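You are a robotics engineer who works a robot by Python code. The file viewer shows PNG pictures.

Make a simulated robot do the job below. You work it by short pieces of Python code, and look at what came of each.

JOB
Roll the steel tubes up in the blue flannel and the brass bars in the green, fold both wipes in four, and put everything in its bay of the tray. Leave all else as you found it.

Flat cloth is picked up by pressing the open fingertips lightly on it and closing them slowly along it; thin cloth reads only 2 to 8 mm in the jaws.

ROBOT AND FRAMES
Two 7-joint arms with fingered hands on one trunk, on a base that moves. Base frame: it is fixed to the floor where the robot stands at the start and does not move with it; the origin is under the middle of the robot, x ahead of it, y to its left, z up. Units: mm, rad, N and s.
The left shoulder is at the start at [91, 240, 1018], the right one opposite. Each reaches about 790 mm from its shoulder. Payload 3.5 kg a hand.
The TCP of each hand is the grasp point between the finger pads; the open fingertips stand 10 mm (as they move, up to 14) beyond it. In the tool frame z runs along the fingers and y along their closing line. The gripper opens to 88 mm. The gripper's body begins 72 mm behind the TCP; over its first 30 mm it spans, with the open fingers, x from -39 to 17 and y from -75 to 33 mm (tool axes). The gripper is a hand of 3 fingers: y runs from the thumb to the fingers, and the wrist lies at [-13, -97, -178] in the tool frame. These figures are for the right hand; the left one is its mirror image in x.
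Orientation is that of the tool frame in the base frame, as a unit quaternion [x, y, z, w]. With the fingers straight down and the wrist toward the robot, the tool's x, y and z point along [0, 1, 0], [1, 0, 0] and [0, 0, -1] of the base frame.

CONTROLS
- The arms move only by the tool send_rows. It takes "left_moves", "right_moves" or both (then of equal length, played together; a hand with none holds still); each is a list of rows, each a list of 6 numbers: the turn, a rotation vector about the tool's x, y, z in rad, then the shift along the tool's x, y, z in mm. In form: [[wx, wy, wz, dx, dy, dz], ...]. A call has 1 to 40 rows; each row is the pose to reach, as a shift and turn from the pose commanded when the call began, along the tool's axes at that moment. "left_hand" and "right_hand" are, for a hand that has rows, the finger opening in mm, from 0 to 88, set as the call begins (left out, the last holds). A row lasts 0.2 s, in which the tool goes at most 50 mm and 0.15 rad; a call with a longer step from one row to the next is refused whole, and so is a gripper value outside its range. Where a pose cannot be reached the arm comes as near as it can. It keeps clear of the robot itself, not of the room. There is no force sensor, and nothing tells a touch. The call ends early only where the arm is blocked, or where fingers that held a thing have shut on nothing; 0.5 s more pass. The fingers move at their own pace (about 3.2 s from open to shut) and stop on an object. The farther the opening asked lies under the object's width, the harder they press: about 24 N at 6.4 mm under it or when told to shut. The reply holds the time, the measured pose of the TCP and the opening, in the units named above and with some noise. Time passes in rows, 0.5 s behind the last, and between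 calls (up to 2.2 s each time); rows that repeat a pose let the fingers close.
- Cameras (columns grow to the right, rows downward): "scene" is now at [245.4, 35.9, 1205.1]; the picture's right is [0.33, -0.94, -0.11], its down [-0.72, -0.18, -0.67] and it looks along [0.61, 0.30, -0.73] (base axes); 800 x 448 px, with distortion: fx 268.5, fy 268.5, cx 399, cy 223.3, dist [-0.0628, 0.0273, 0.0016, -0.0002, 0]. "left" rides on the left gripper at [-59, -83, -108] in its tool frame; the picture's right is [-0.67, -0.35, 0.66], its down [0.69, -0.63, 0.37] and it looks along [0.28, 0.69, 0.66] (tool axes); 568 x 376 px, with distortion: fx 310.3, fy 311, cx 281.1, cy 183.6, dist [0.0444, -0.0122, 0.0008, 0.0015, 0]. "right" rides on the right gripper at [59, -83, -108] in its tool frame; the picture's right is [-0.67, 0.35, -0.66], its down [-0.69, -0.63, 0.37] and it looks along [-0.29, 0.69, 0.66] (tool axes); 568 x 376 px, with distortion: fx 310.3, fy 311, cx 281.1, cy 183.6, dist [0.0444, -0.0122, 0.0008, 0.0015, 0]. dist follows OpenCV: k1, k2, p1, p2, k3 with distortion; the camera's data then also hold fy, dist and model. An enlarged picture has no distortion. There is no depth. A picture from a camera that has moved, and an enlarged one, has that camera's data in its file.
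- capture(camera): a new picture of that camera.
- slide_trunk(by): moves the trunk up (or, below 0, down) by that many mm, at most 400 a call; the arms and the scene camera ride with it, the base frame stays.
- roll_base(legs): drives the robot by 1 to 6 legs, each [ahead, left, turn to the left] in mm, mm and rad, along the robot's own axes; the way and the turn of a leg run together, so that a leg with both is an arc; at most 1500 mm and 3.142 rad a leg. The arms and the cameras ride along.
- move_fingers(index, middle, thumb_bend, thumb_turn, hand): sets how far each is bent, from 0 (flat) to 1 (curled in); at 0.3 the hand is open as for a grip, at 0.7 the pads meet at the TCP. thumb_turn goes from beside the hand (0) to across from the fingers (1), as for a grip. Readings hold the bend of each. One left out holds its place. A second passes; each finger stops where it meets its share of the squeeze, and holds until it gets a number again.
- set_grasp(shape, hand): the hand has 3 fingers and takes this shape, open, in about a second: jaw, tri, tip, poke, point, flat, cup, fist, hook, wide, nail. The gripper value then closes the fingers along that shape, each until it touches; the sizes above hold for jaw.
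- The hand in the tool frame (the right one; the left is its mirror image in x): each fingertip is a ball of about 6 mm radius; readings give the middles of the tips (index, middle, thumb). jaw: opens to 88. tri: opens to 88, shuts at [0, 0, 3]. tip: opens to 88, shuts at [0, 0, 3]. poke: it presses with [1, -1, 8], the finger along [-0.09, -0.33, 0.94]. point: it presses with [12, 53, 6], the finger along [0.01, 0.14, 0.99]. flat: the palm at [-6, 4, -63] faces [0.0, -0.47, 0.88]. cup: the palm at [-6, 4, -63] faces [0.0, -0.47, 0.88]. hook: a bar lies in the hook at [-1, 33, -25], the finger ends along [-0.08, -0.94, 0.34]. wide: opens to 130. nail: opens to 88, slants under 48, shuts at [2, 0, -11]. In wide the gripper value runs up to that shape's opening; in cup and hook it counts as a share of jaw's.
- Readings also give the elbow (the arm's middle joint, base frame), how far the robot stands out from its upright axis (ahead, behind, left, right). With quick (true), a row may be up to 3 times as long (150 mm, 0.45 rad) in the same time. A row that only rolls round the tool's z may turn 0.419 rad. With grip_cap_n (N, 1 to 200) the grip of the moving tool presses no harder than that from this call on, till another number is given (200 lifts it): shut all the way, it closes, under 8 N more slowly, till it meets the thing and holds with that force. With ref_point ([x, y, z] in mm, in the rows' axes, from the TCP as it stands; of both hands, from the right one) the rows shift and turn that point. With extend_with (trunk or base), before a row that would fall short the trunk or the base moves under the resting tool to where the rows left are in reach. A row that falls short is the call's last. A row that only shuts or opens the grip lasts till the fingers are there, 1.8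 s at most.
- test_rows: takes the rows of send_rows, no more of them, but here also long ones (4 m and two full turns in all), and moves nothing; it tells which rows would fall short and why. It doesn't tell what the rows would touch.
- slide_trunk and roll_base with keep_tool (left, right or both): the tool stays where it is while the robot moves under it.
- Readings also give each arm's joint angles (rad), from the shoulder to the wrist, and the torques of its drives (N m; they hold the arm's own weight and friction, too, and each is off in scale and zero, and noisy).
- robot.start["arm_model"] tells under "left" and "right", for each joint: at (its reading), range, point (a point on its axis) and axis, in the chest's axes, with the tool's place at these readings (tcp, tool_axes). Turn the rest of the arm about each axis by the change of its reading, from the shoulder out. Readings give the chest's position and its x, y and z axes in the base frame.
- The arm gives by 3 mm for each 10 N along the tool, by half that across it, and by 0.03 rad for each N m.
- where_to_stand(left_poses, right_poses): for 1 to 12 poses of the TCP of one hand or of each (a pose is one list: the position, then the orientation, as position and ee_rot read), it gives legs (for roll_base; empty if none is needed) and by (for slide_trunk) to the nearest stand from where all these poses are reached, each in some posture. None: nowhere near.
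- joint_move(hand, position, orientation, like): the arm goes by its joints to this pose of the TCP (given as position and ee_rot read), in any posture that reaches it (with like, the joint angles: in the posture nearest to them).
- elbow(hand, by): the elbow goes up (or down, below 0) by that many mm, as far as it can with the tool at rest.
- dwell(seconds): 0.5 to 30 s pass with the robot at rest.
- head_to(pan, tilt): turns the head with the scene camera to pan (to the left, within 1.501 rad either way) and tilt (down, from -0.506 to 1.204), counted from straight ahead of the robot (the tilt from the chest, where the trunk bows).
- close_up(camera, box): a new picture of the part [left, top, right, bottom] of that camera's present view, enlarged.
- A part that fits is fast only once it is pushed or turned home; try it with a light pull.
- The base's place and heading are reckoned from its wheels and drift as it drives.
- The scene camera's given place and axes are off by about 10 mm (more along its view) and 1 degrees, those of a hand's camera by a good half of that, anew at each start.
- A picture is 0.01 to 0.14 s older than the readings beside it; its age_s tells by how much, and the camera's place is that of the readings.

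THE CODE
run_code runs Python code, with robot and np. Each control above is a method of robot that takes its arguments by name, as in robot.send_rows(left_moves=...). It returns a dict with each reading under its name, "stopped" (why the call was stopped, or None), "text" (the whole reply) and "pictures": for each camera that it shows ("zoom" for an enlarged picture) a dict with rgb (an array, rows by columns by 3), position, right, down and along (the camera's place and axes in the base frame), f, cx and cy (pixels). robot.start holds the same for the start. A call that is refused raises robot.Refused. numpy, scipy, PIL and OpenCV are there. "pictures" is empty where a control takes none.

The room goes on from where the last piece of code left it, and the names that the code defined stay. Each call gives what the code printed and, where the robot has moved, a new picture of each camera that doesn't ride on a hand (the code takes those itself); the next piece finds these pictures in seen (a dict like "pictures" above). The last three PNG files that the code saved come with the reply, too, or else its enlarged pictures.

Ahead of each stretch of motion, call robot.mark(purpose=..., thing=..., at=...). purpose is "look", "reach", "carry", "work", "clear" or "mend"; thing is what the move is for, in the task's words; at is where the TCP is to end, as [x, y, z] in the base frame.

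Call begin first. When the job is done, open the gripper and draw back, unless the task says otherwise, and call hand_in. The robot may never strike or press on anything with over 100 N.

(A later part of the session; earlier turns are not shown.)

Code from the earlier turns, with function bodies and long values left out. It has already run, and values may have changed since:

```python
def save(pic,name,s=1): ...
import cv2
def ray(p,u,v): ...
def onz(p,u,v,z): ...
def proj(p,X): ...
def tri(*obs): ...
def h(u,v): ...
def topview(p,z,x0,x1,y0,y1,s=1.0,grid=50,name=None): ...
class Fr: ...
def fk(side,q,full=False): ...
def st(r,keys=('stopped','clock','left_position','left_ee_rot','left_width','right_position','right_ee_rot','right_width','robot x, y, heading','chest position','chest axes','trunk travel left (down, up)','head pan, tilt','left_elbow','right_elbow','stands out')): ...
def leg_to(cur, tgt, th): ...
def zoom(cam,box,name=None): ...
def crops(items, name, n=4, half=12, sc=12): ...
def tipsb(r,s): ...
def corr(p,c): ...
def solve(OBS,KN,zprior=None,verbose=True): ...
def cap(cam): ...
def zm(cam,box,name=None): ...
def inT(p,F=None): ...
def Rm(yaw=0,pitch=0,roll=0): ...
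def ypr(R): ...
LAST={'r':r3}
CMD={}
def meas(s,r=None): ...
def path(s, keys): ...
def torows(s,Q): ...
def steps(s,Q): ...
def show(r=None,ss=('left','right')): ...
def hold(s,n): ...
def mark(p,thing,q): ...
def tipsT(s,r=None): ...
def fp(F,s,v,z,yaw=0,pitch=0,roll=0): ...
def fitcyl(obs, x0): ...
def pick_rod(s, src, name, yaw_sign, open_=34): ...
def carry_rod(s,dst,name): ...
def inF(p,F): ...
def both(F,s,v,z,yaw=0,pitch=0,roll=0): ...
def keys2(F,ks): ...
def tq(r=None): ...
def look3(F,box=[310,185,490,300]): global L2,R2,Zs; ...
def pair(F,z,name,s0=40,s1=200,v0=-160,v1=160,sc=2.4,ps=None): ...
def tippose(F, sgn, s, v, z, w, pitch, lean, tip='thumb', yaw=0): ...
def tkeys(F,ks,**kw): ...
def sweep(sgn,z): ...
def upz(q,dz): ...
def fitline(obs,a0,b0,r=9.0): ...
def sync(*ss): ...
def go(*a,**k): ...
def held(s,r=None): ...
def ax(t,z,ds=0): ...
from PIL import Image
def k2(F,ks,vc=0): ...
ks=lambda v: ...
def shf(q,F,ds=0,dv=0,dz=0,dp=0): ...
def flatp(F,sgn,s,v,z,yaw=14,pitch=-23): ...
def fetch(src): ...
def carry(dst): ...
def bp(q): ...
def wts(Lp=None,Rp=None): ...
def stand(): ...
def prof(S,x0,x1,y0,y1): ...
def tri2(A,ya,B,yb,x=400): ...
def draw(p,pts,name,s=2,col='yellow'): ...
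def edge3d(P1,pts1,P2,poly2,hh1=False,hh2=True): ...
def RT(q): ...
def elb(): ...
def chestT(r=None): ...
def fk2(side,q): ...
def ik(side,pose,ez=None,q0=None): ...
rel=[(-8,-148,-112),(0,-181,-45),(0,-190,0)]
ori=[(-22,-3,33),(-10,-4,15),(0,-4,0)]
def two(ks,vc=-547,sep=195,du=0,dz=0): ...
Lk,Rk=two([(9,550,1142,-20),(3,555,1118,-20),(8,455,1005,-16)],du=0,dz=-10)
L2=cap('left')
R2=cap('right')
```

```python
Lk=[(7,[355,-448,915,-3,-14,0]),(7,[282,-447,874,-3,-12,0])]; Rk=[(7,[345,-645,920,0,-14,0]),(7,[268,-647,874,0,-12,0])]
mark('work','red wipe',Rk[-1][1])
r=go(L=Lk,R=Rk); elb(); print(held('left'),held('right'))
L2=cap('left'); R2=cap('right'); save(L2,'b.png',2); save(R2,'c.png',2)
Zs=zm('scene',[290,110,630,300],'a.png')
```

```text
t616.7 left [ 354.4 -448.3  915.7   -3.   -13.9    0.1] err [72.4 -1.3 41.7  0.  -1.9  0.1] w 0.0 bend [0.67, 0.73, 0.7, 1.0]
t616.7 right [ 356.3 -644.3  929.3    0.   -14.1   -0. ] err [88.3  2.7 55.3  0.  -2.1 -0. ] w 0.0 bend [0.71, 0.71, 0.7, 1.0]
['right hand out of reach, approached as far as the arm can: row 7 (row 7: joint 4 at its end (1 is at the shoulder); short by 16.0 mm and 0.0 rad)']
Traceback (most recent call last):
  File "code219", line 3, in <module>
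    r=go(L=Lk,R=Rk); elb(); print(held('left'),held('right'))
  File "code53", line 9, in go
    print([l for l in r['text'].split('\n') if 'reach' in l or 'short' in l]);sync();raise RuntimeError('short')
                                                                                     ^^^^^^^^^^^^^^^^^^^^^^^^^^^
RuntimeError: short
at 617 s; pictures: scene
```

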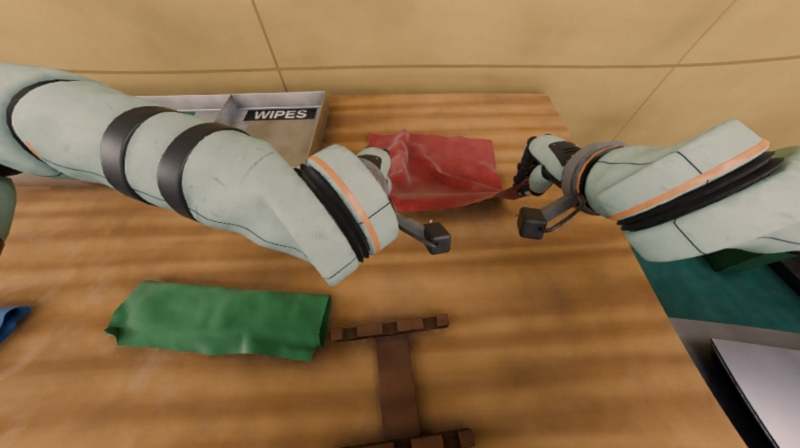

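```python
elb(); print(CMD)
L2=cap('left'); R2=cap('right'); save(L2,'b.png',2); save(R2,'c.png',2)
Zs=zm('scene',[340,115,560,238],'a.png'); S=cap('scene'); P=inT(S)
print(onz(P,368,134,853),onz(P,492,139,853),onz(P,502,185,853))
for side,v_ in (('right',-647),('left',-447)):
  for p_ in (0,5,10):
    for u_ in (280,300,320,600,620):
        q,e,res=ik(side,np.array([u_,v_,862,0,p_,0]),1080); print(side,p_,u_,q,e,round(res,1))
```

```text
elbows [ 281.1 -150.3 1102. ] [ 187.1 -940.  1042. ] 
 jl [1.885, 0.829, -1.354, 2.33, 1.548, -2.119, 2.581] 
 jr [1.386, 1.248, -0.84, 2.524, 1.482, -2.028, 2.152]
{'left': array([ 354.4, -448.3,  915.7,   -3. ,  -13.9,    0.1]), 'right': array([ 356.3, -644.3,  929.3,    0. ,  -14.1,   -0. ])}
[ 566.5 -414.9  853. ] [ 544.7 -665.9  853. ] [ 422.7 -657.3  853. ]
right 0 280 [ 1.6  1.3 -1.3  2.7  1.5 -1.8  2.3] [ 181.7 -944.2 1080. ] 0.0
right 0 300 [ 1.6  1.3 -1.3  2.6  1.5 -1.8  2.2] [ 182.6 -943.4 1080. ] 0.0
right 0 320 [ 1.6  1.3 -1.3  2.5  1.4 -1.7  2.2] [ 184.9 -941.6 1080. ] 0.0
right 0 600 [ 1.8  0.9 -1.5  1.2  1.6 -1.1  1.2] [ 271.2 -824.6 1080. ] 0.0
right 0 620 [ 1.8  0.8 -1.6  1.1  1.6 -1.1  1.1] [ 278.5 -805.2 1080. ] 0.0
right 5 280 [ 1.6  1.3 -1.2  2.6  1.6 -1.8  2.2] [ 181.2 -944.6 1080. ] 0.0
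right 5 300 [ 1.6  1.3 -1.2  2.5  1.6 -1.8  2.2] [ 183.3 -942.9 1080. ] 0.0
right 5 320 [ 1.6  1.3 -1.2  2.5  1.6 -1.7  2.1] [ 186.4 -940.3 1080. ] 0.0
right 5 600 [ 1.8  0.8 -1.5  1.1  1.7 -1.2  1.1] [ 276.6 -810.7 1080. ] 0.0
right 5 620 [ 1.9  0.8 -1.6  0.9  1.8 -1.1  1. ] [ 283.8 -787.8 1080. ] 0.0
right 10 280 [ 1.6  1.3 -1.2  2.5  1.7 -1.8  2.1] [ 182.1 -943.9 1080. ] 0.0
right 10 300 [ 1.6  1.3 -1.2  2.5  1.7 -1.7  2.1] [ 185.1 -941.4 1080. ] 0.0
right 10 320 [ 1.6  1.3 -1.2  2.4  1.7 -1.7  2. ] [ 189.1 -938.  1080. ] 0.0
right 10 600 [ 1.9  0.8 -1.5  1.   1.9 -1.3  1. ] [ 282.3 -793.2 1080. ] 0.0
right 10 620 [ 1.9  0.7 -1.6  0.8  2.  -1.2  0.9] [ 289.1 -764.5 1080. ] 0.0
left 0 280 [ 1.8  0.7 -1.4  2.4  1.8 -2.2  2.8] [ 291.2 -171.1 1080. ] 0.0
left 0 300 [ 1.8  0.8 -1.4  2.4  1.7 -2.1  2.7] [ 289.1 -163.1 1080. ] 0.0
left 0 320 [ 1.8  0.8 -1.4  2.3  1.6 -2.   2.6] [ 287.4 -157.1 1080. ] 0.0
left 0 600 [ 1.9  0.5 -1.6  1.   1.6 -1.2  1.4] [ 299.9 -235.2 1080. ] 0.0
left 0 620 [ 1.9  0.5 -1.6  0.8  1.7 -1.1  1.3] [ 299.7 -258.2 1080. ] 0.0
left 5 280 [ 1.8  0.8 -1.4  2.4  1.8 -2.1  2.7] [ 289.2 -163.4 1080. ] 0.0
left 5 300 [ 1.8  0.8 -1.4  2.3  1.8 -2.   2.6] [ 287.4 -157.1 1080. ] 0.0
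left 5 320 [ 1.8  0.8 -1.4  2.2  1.7 -2.   2.5] [ 286.  -152.7 1080. ] 0.0
left 5 600 [ 1.9  0.5 -1.6  0.9  1.7 -1.2  1.3] [ 299.9 -251.2 1080. ] 0.0
left 5 620 [ 2.   0.4 -1.7  0.7  1.9 -1.2  1.1] [ 297.6 -281.9 1080. ] 0.0
left 10 280 [ 1.8  0.8 -1.3  2.3  1.8 -2.   2.6] [ 287.5 -157.3 1080. ] 0.0
left 10 300 [ 1.8  0.8 -1.3  2.2  1.8 -2.   2.5] [ 286.  -152.6 1080. ] 0.0
left 10 320 [ 1.8  0.8 -1.3  2.2  1.8 -1.9  2.4] [ 285.1 -149.7 1080. ] 0.0
left 10 600 [ 1.9  0.4 -1.6  0.7  1.9 -1.3  1.1] [ 298.5 -273.9 1080. ] 0.0
left 10 620 [ 2.1  0.1 -2.8  0.4  3.2 -1.1  0.7] [ 283.9 -341.  1079.1] 0.7
at 617 s; pictures: b.png, c.png, a.png
```

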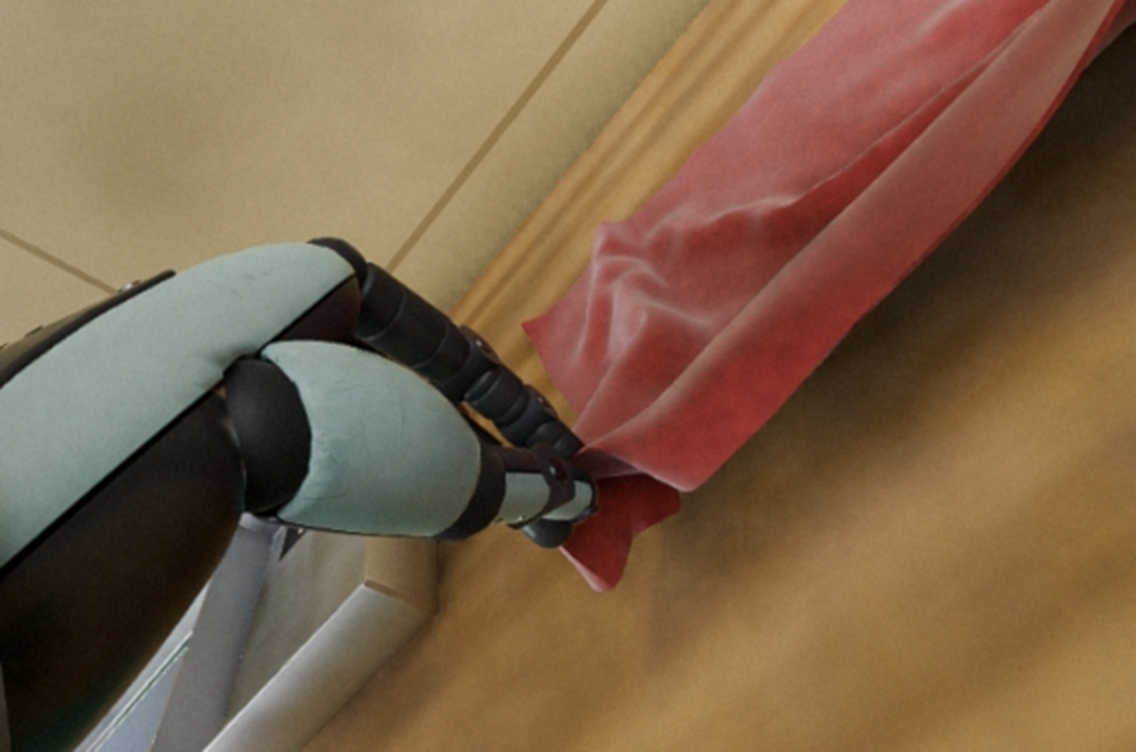

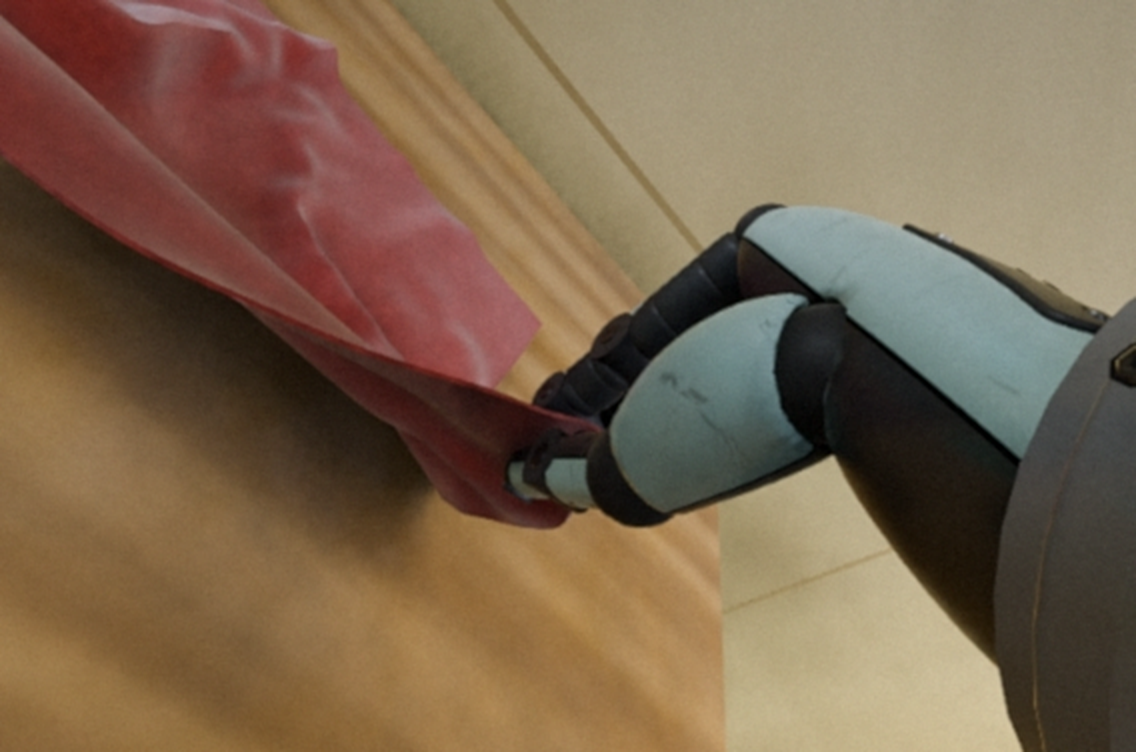

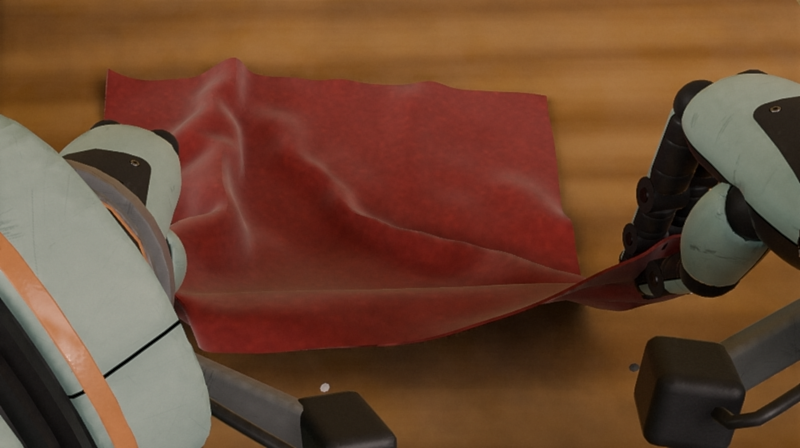

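```python
mark('work','red wipe',[285,-647,868,0,0,0])
r=robot.roll_base(legs=[[-50,0,0]]); LAST['r']=r; print(r['stopped']); sync(); show(); print(stand())
Lk=[(7,[303,-447,872,-3,-3,0])]; Rk=[(7,[284,-648,868,0,-3,0])]
r=go(L=Lk,R=Rk); elb(); print(held('left'),held('right'))
L2=cap('left'); R2=cap('right'); save(L2,'b.png',2); save(R2,'c.png',2)
Zs=zm('scene',[300,105,610,279],'a.png')
```

```text
None
t618.4 left [ 303.1 -448.   915.    -3.1  -13.8    0.2] err [0. 0. 0. 0. 0. 0.] w 0.0 bend [0.67, 0.73, 0.7, 1.0]
t618.4 right [ 305.5 -644.   929.5    0.   -14.1   -0. ] err [0. 0. 0. 0. 0. 0.] w 0.0 bend [0.71, 0.71, 0.7, 1.0]
(array([-172.4, -474.3]), np.float64(-0.5485075350682609))
t620.3 left [ 302.3 -447.8  872.1   -3.1   -3.3    0.1] err [-0.7 -0.8  0.1 -0.1 -0.3  0.1] w 0.0 bend [0.67, 0.73, 0.7, 1.0]
t620.3 right [ 284.  -647.2  869.1   -0.1   -3.2    0.2] err [-0.   0.8  1.1 -0.1 -0.2  0.2] w 0.0 bend [0.71, 0.71, 0.7, 1.0]
elbows [ 232.3 -145.  1072. ] [ 129.6 -942.3 1018. ] 
 jl [1.78, 0.815, -1.339, 2.234, 1.555, -1.986, 2.426] 
 jr [1.283, 1.234, -0.897, 2.496, 1.487, -1.957, 2.114]
4.5 5.5
at 620 s; pictures: scene, b.png, c.png, a.png
```

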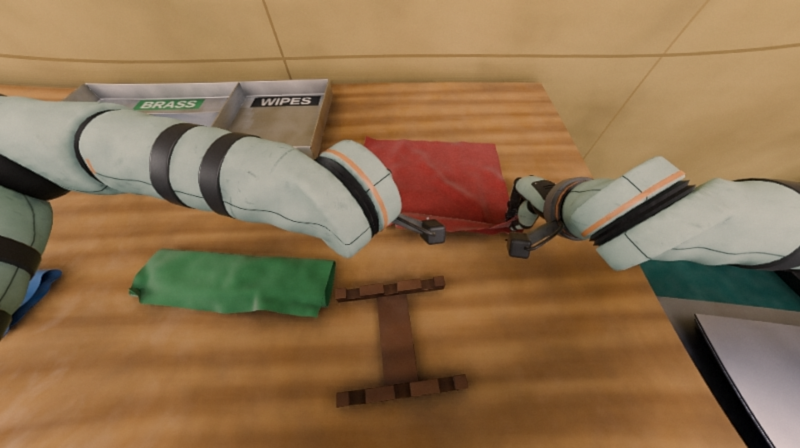

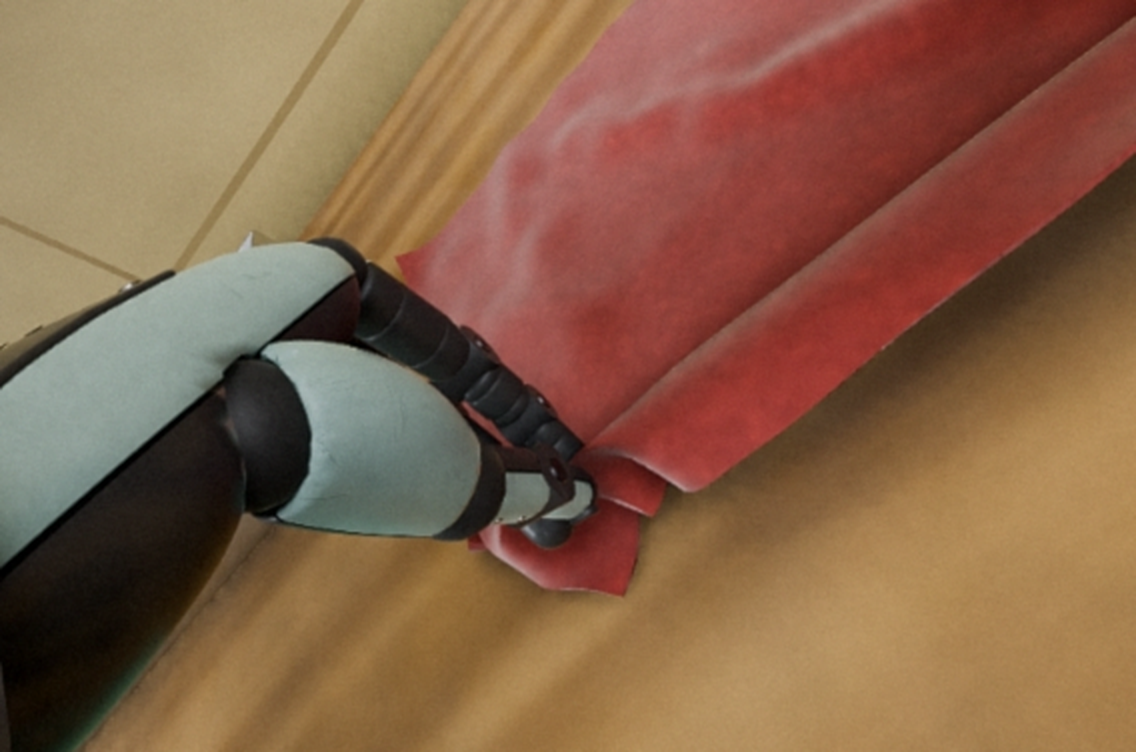

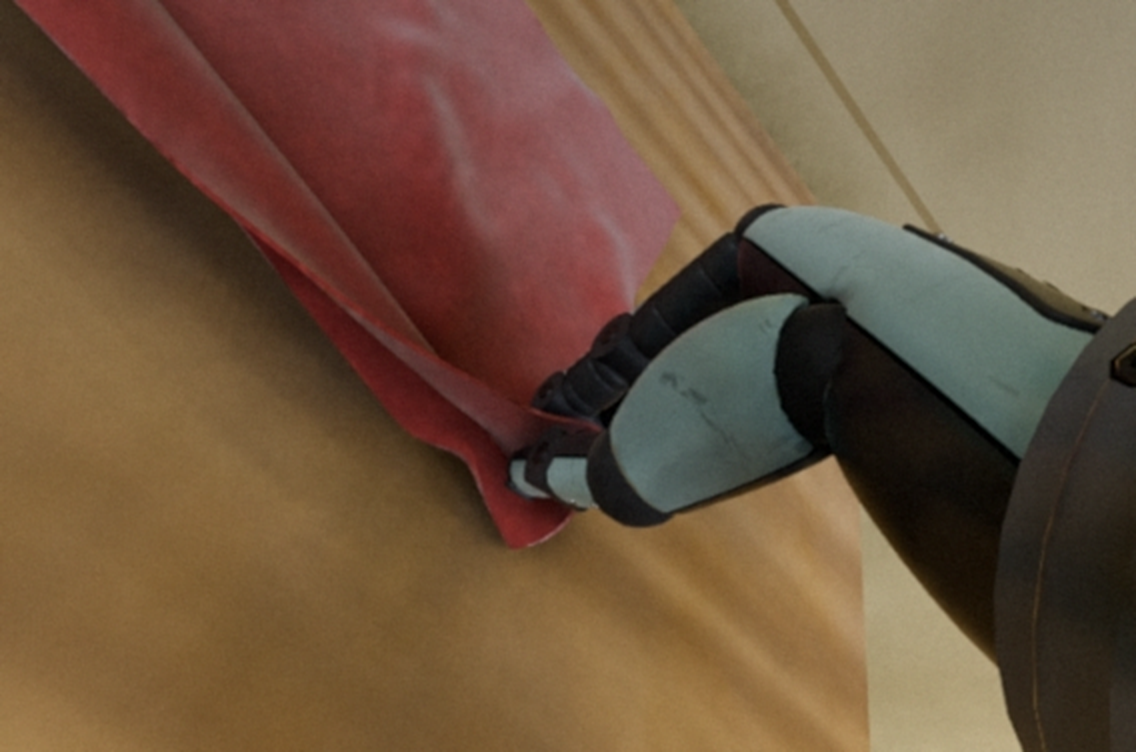

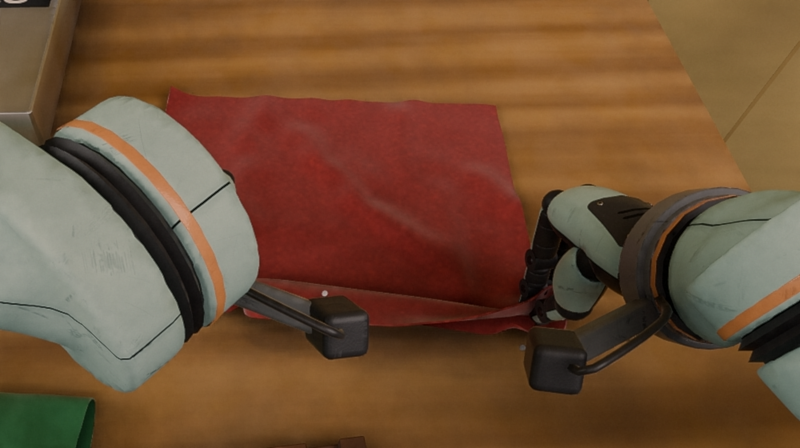

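```python
r=robot.roll_base(legs=[[-28,0,0]]); LAST['r']=r; print(r['stopped']); sync(); show(); print(stand())
L2=cap('left'); R2=cap('right'); save(L2,'b.png',2); save(R2,'c.png',2)
Zs=zm('scene',[300,105,610,279],'a.png'); print(held('left'),held('right'))
```

```text
None
t621.7 left [ 274.  -447.2  871.8   -3.1   -3.     0.1] err [0. 0. 0. 0. 0. 0.] w 0.0 bend [0.67, 0.73, 0.7, 1.0]
t621.7 right [ 255.1 -647.1  868.1    0.    -3.2    0.2] err [0. 0. 0. 0. 0. 0.] w 0.0 bend [0.71, 0.71, 0.7, 1.0]
(array([-199.6, -470.1]), np.float64(-0.49121175555517854))
3.9 5.0
at 622 s; pictures: scene, b.png, c.png, a.png
```

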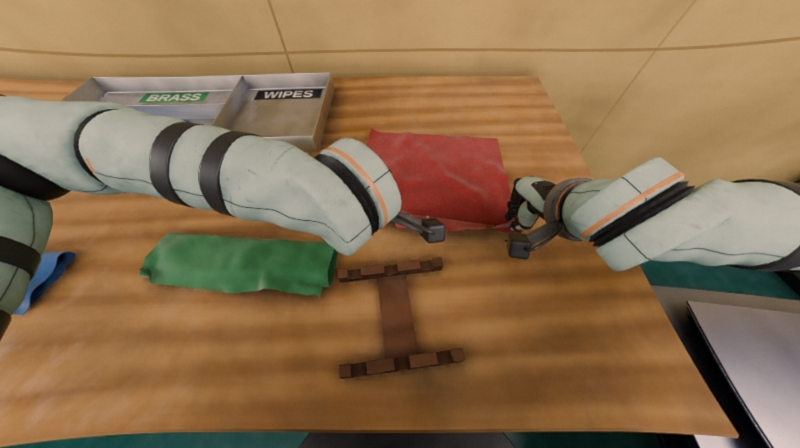

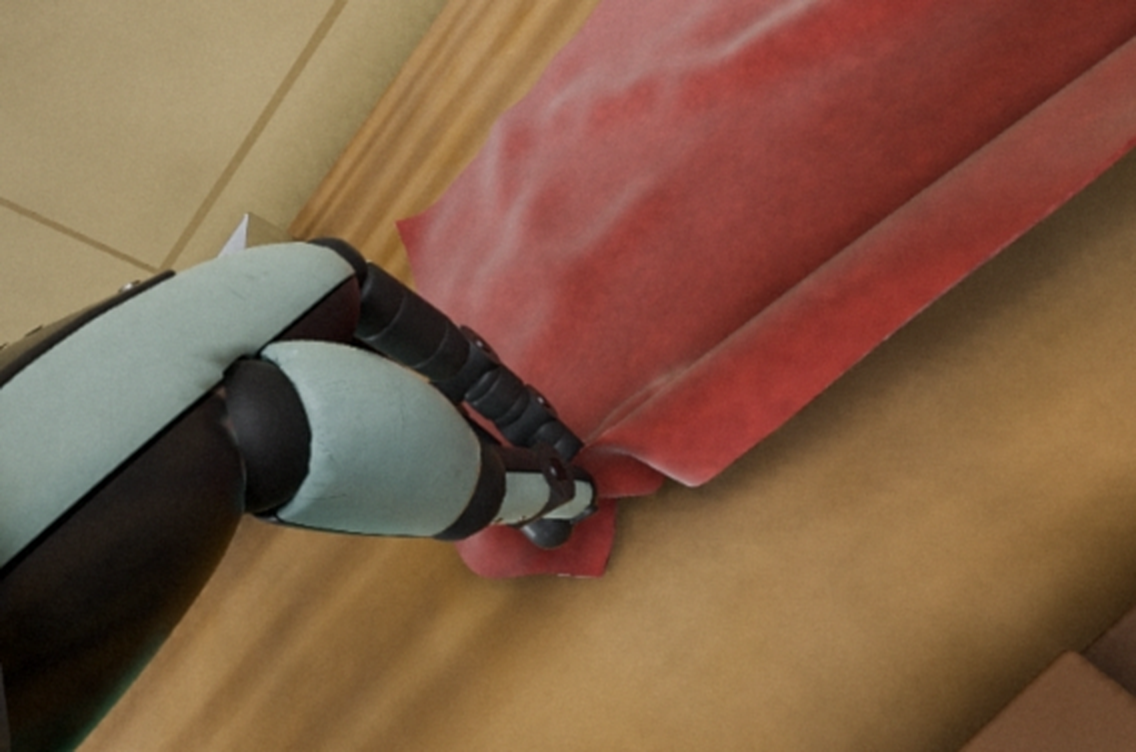

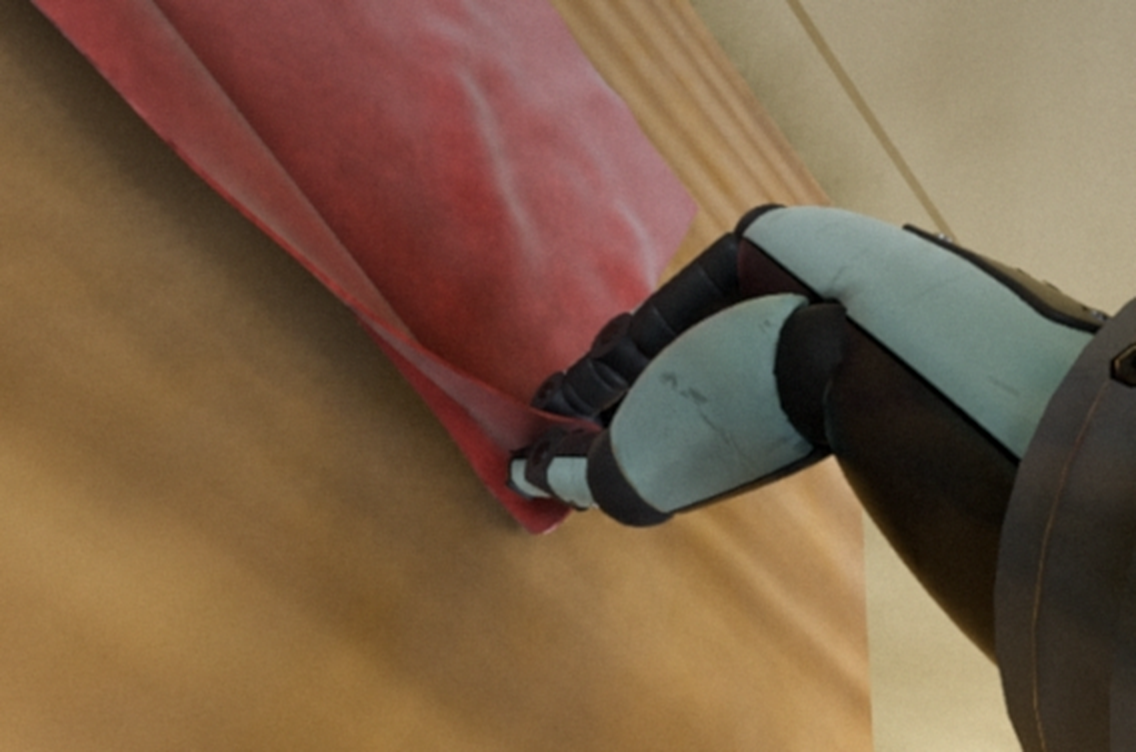

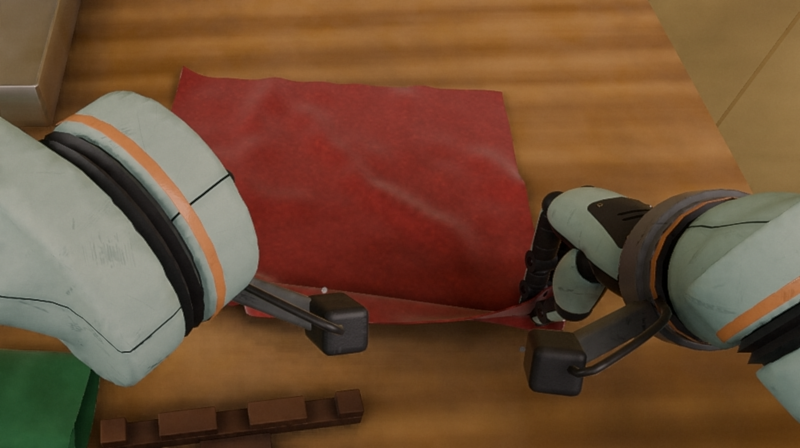

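```python
mark('clear','red wipe',[265,-655,925,0,0,0])
Lk=[(4,[270,-445,870,-3,-2,0]),(4,[258,-440,874,-3,0,0]),(4,[265,-436,925,-3,0,0])]
Rk=[(4,[250,-648,868,0,0,0]),(4,[240,-652,871,-2,4,0]),(4,[262,-656,925,0,2,0])]
r=go(L=Lk,R=Rk,lh=30,rh=30); elb()
L2=cap('left'); R2=cap('right'); save(L2,'b.png',2); save(R2,'c.png',2)
Zs=zm('scene',[300,105,610,279],'a.png')
```

```text
t624.6 left [ 265.2 -435.6  925.2   -3.2   -0.     0.2] err [ 0.2  0.4  0.2 -0.2 -0.   0.2] w 30.3 bend [0.56, 0.56, 0.55, 1.0]
t624.6 right [ 262.  -656.3  924.8   -0.1    1.9    0.1] err [-0.  -0.3 -0.2 -0.1 -0.1  0.1] w 29.6 bend [0.56, 0.56, 0.57, 1.0]
elbows [ 192.7 -131.1 1115. ] [  99.5 -944.1 1064. ] 
 jl [1.904, 0.902, -1.265, 2.241, 1.785, -1.972, 2.36] 
 jr [1.456, 1.307, -0.834, 2.4, 1.81, -1.958, 2.023]
at 625 s; pictures: scene, b.png, c.png, a.png
```

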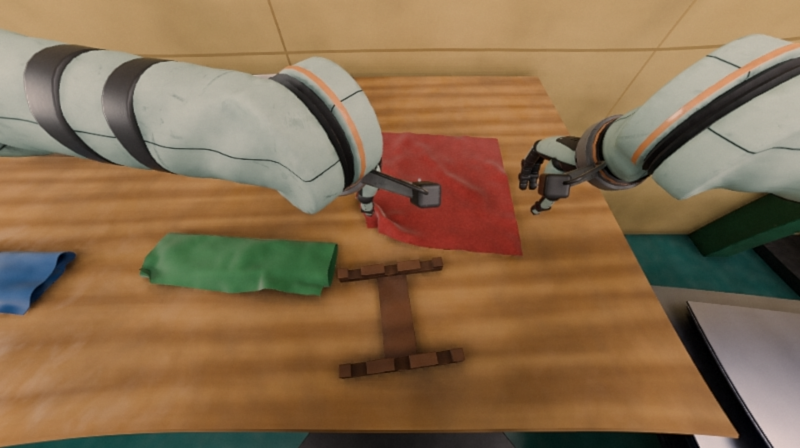

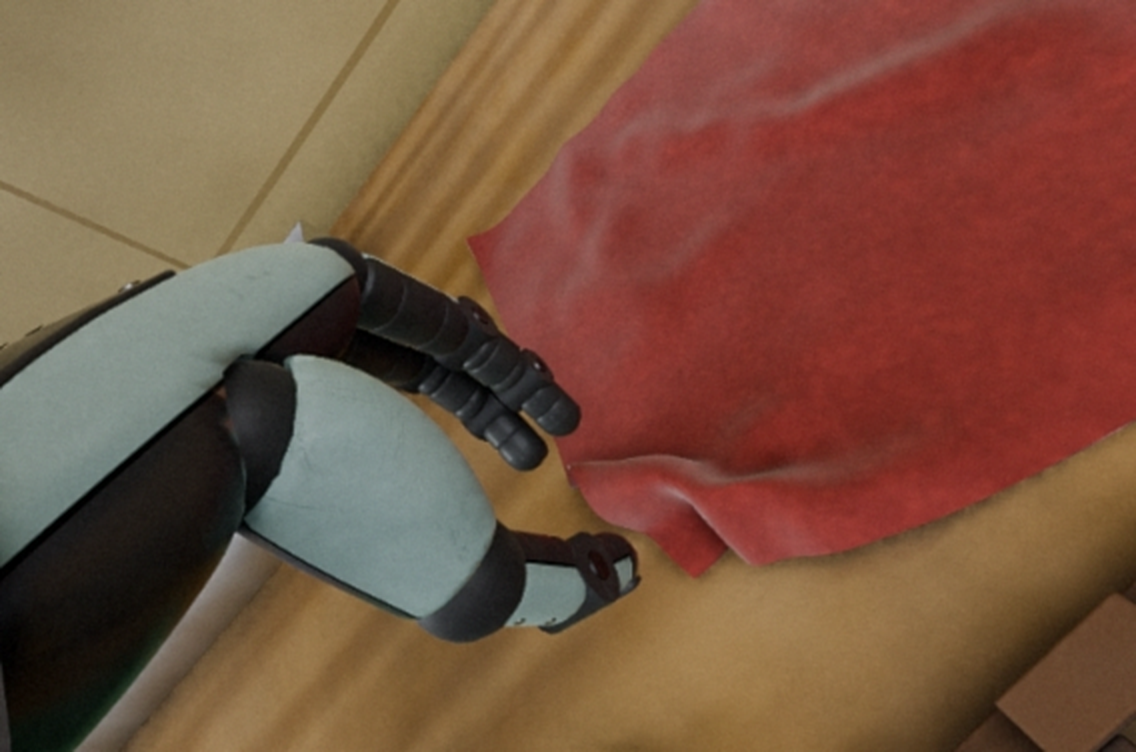

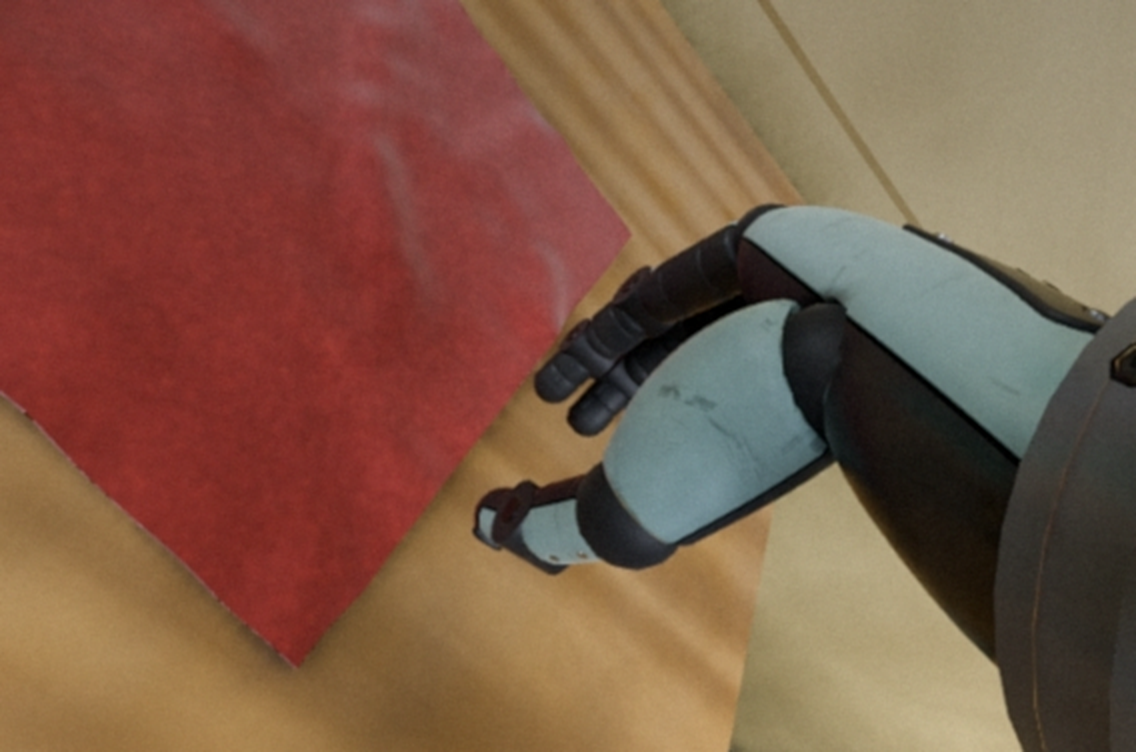

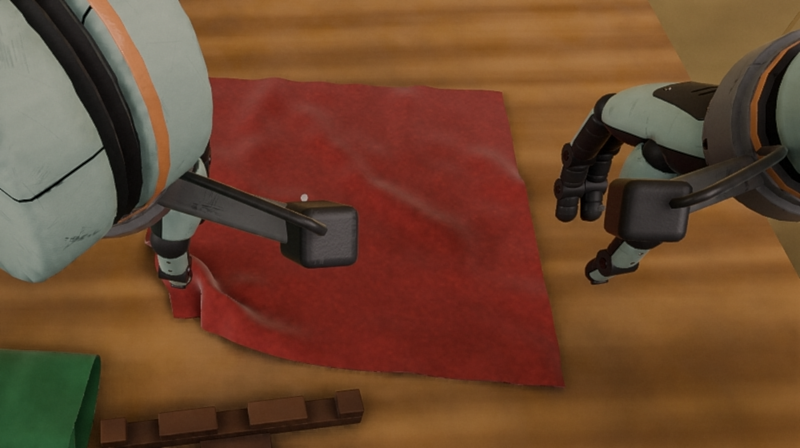

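```python
A=inT(L2); B=inT(R2); Z=inT(Zs)
print('FR',onz(Z,502,92,852),onz(B,*h(630,235),852),'NR',onz(Z,563,387,852),onz(B,*h(298,668),852))
print('FL',onz(A,*h(468,238),855),'A',onz(A,*h(696,578),852),onz(Z,173,317,852))
for px in [(568,466),(610,520),(650,535),(750,565),(725,547),(660,457),(740,478),(830,555),(1000,492),(1130,425)]: print(px,onz(A,*h(*px),853))
def tv(ps,u0,u1,v0,v1,name,z=852,sc=2.2,grid=50):
    ims=[]
    for p in ps:
        P=inT(p); us=np.arange(u1,u0,-1/sc); vs=np.arange(v1,v0,-1/sc)
        U,V=np.meshgrid(us,vs,indexing='ij'); X=np.stack([U.ravel(),V.ravel(),np.full(U.size,z)],1)
        px=np.array(proj(P,X)); ok=((X-P['position'])@P['along'])>0.45*np.linalg.norm(X-P['position'],axis=1); px[~ok]=-10
        im=cv2.remap(p['rgb'],px[:,0].reshape(U.shape).astype(np.float32),px[:,1].reshape(U.shape).astype(np.float32),cv2.INTER_CUBIC)
        im=np.ascontiguousarray(im)
        for u in range(int(np.ceil(u0/grid))*grid,int(u1)+1,grid):
            y=int((u1-u)*sc); cv2.line(im,(0,y),(12,y),(255,255,0),1); cv2.putText(im,str(u),(14,y+4),0,0.4,(255,255,0),1)
            for v in range(int(np.ceil(v0/grid))*grid,int(v1)+1,grid): cv2.circle(im,(int((v1-v)*sc),y),1,(255,255,0),-1)
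        for v in range(int(np.ceil(v0/grid))*grid,int(v1)+1,grid):
            x=int((v1-v)*sc); cv2.putText(im,str(v),(x-15,12),0,0.4,(255,255,0),1)
        ims.append(im)
    Image.fromarray(np.concatenate(ims,1)).save(name)
tv([L2,Zs],190,560,-700,-370,'a.png',sc=1.9)
```

```text
FR [ 466.9 -677.3  852. ] [ 467.5 -675.6  852. ] NR [ 206.  -655.5  852. ] [ 206.9 -656.1  852. ]
FL [ 507.3 -418.2  855. ] A [ 261.6 -422.5  852. ] [ 260.9 -422.2  852. ]
(568, 466) [ 330.4 -402.5  853. ]
(610, 520) [ 298.3 -406.9  853. ]
(650, 535) [ 282.9 -417.2  853. ]
(750, 565) [ 253.1 -439.6  853. ]
(725, 547) [ 262.2 -436.6  853. ]
(660, 457) [ 302.5 -436.3  853. ]
(740, 478) [ 275.6 -454.   853. ]
(830, 555) [ 240.9 -459.8  853. ]
(1000, 492) [ 227.3 -501.1  853. ]
(1130, 425) [ 222.  -529.7  853. ]
at 625 s; pictures: a.png
```

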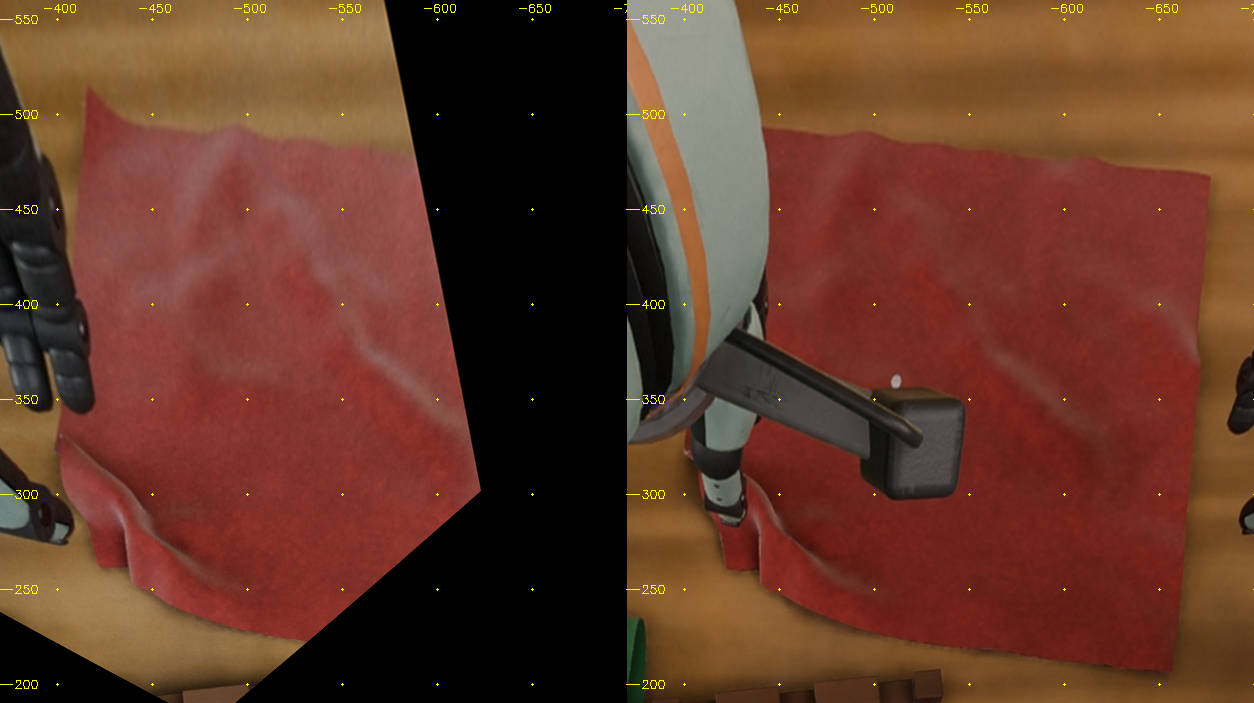

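```python
def thumbp(x,yaw,pitch,w=30,roll=0):
    q=np.array([0,0,0,yaw,pitch,roll],float); q[:3]=np.array(x)-RT(q)@np.array([0,-(w/2+6),2.5]); return q
a0=thumbp([268,-427,856.8],-30,-14); a1=thumbp([236,-396,856.8],-30,-14)
pinR=np.array([395,-570,859.3,0,-1.5,0])
print(a0,a1,ik('left',a1,1060))
mark('work','red wipe',a1)
r=go(L=[(5,upz(a0,30)),(4,a0)],R=[(6,upz(pinR,28)),(3,pinR)]); print(tipsT('left'),tipsT('right'))
r=go(L=[(8,a1)]); elb()
L2=cap('left'); R2=cap('right'); save(L2,'b.png',2); save(R2,'c.png',2)
Zs=zm('scene',[300,105,610,279],'a.png')
```

```text
[ 285.1 -436.9  864.3  -30.   -14.     0. ] [ 253.1 -405.9  864.3  -30.   -14.     0. ] (array([ 1.6,  1.2, -1.4,  2.5,  1. , -1.4,  1.8]), array([ 146.9,  -42.9, 1060. ]), np.float64(4.347036150500479e-05))
Traceback (most recent call last):
  File "code225", line 7, in <module>
    r=go(L=[(5,upz(a0,30)),(4,a0)],R=[(6,upz(pinR,28)),(3,pinR)]); print(tipsT('left'),tipsT('right'))
  File "code53", line 7, in go
    r=_go(*a,**k)
  File "code13", line 36, in go
    r=robot.send_rows(**a,**kw);LAST['r']=r
Refused: row 3 steps farther than a row can; nothing moved
at 625 s; pictures: scene
```

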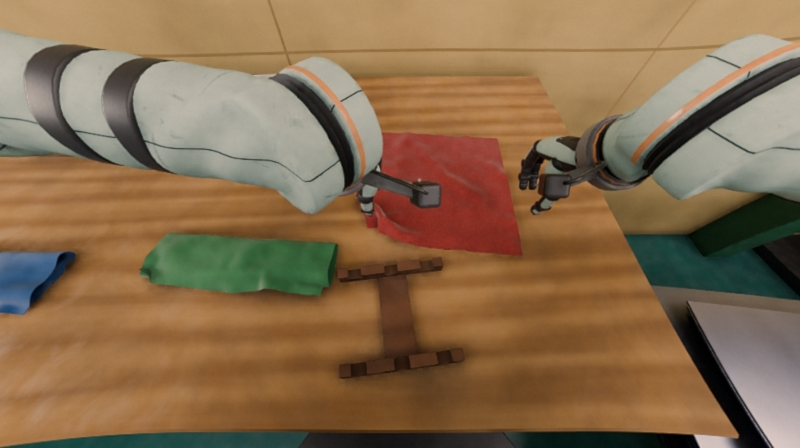

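```python
a0=thumbp([268,-427,856.8],-10,-12); a1=thumbp([236,-396,856.8],-8,-12)
print(a0,a1,[float(x) for x in ik('left',a1,1060)[0]])
mark('work','red wipe',a1)
r=go(L=[(6,upz(a0,28)),(4,a0)],R=[(7,upz(pinR,26)),(3,pinR)]); print(tipsT('left'),tipsT('right'))
r=go(L=[(8,a1)]); elb()
L2=cap('left'); R2=cap('right'); save(L2,'b.png',2); save(R2,'c.png',2)
Zs=zm('scene',[300,105,610,279],'a.png')
```

```text
[ 287.7 -430.5  863.6  -10.   -12.     0. ] [ 255.8 -398.8  863.6   -8.   -12.     0. ] [1.68, 1.0, -1.4, 2.48, 1.26, -1.94, 2.4]
t627.1 left [ 287.1 -429.9  864.9  -10.3  -11.8    0.1] err [-0.6  0.5  1.3 -0.3  0.2  0.1] w 30.3 bend [0.56, 0.56, 0.55, 1.0]
t627.1 right [ 394.3 -569.2  860.9    0.3   -1.3   -0. ] err [-0.7  0.8  1.6  0.3  0.2 -0. ] w 29.6 bend [0.56, 0.56, 0.57, 1.0]
[[ 307.4 -438.9  864.5]
 [ 309.4 -424.9  866.2]
 [ 267.3 -425.9  858.2]] [[ 415.3 -563.7  857.7]
 [ 415.5 -578.3  858. ]
 [ 374.2 -569.4  858.4]]
t629.2 left [ 256.1 -398.9  865.4   -8.   -11.8   -0.1] err [ 0.3 -0.1  1.8  0.   0.2 -0.1] w 29.6 bend [0.56, 0.56, 0.56, 1.0]
elbows [ 178.5  -87.5 1049. ] [ 177.2 -841.1  988. ] 
 jl [1.634, 0.991, -1.326, 2.484, 1.299, -1.993, 2.396] 
 jr [1.438, 0.815, -0.953, 1.845, 1.372, -1.864, 1.794]
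at 629 s; pictures: scene, b.png, c.png, a.png
```

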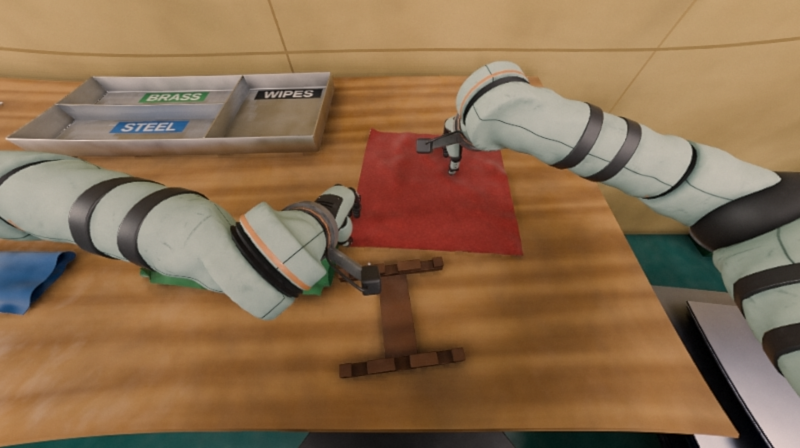

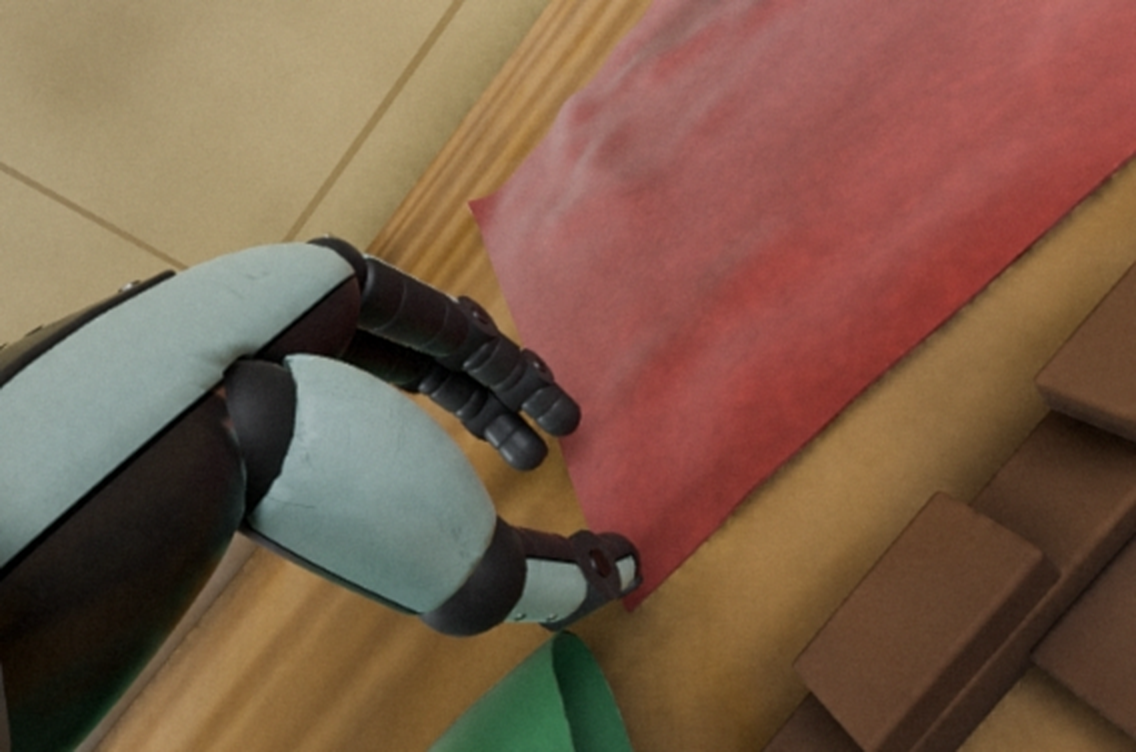

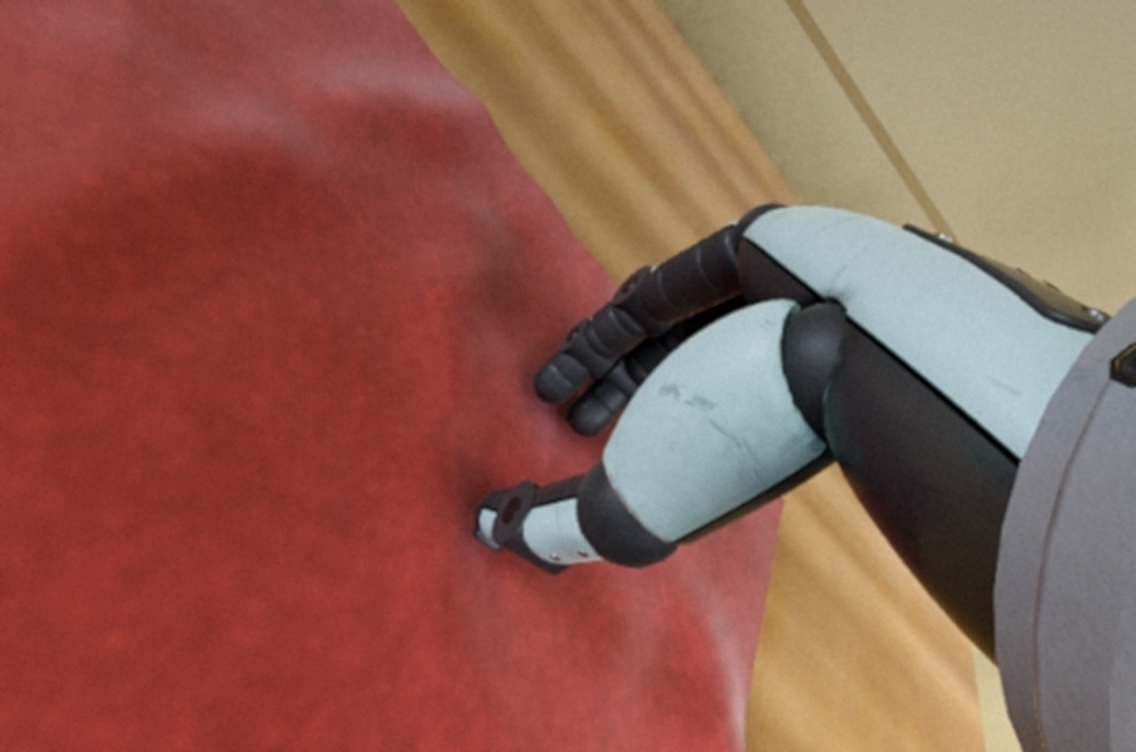

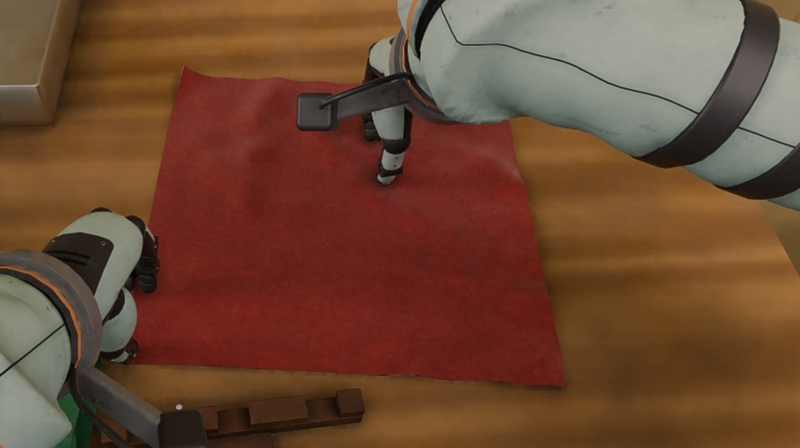

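```python
FRd=Fr([217.5,-524.5],-0.087)
hL=fp(FRd,249,108,895,0,0.5,0); hR=fp(FRd,248,-108,895,0,0.5,0)
mark('reach','red wipe',hR)
r=go(L=[(2,upz(CMD['left'],16)),(6,fp(FRd,150,118,910,0,-5,0)),(5,hL)],R=[(2,upz(CMD['right'],14)),(6,fp(FRd,215,-75,900,0,0,0)),(5,hR)],lh=26,rh=26); elb()
L2=cap('left'); R2=cap('right'); save(L2,'b.png',2); save(R2,'c.png',2)
Zs=zm('scene',[300,105,610,279])
def tvF(ps,F,s0,s1,v0,v1,name,z=852,sc=2.2,grid=50,marks=(),vert=False):
    ims=[]
    for p in ps:
        P=inF(p,F); us=np.arange(s1,s0,-1/sc); vs=np.arange(v1,v0,-1/sc)
        U,V=np.meshgrid(us,vs,indexing='ij'); X=np.stack([U.ravel(),V.ravel(),np.full(U.size,z)],1)
        px=np.array(proj(P,X)); ok=((X-P['position'])@P['along'])>0.45*np.linalg.norm(X-P['position'],axis=1); px[~ok]=-10
        im=np.ascontiguousarray(cv2.remap(p['rgb'],px[:,0].reshape(U.shape).astype(np.float32),px[:,1].reshape(U.shape).astype(np.float32),cv2.INTER_CUBIC))
        for u in range(int(np.ceil(s0/grid))*grid,int(s1)+1,grid):
            y=int((s1-u)*sc); cv2.putText(im,str(u),(2,y+4),0,0.4,(255,255,0),1)
            for v in range(int(np.ceil(v0/grid))*grid,int(v1)+1,grid): cv2.circle(im,(int((v1-v)*sc),y),1,(255,255,0),-1)
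        for v in range(int(np.ceil(v0/grid))*grid,int(v1)+1,grid):
            cv2.putText(im,str(v),(int((v1-v)*sc)-12,12),0,0.4,(255,255,0),1)
        for m in marks: cv2.circle(im,(int((v1-m[1])*sc),int((s1-m[0])*sc)),int(6*sc),(0,255,255),1)
        ims.append(im)
    Image.fromarray(np.concatenate(ims,0 if vert else 1)).save(name)
def tipsF(F): return [F.t(t) for s_ in ('left','right') for t in tipsT(s_)]
print(np.array(tipsF(FRd)))
tvF([L2,R2,Zs],FRd,190,300,-160,160,'a.png',sc=3,grid=20,marks=tipsF(FRd),vert=True)
```

```text
t632.5 left [ 475.6 -439.1  895.    -4.9    0.6    0.1] err [ 0.6 -0.5 -0.   0.   0.1  0.1] w 26.6 bend [0.58, 0.58, 0.59, 1.0]
t632.5 right [ 455.7 -653.4  894.6   -4.7    0.2   -0.1] err [ 0.5  0.3 -0.4  0.3 -0.3 -0.1] w 24.8 bend [0.58, 0.58, 0.59, 1.0]
elbows [ 214.9 -182.4 1050. ] [ 167.3 -865.2 1009. ] 
 jl [1.735, 0.665, -1.148, 1.36, 1.464, -1.578, 1.489] 
 jr [1.457, 0.918, -0.85, 1.62, 1.438, -1.772, 1.532]
[[ 269.3  102.7  891.8]
 [ 268.3  116.   891.6]
 [ 229.3  107.4  892.2]
 [ 267.4 -103.3  891.8]
 [ 268.1 -116.9  891.5]
 [ 228.2 -108.6  890.7]]
at 633 s; pictures: scene, b.png, c.png, a.png
```

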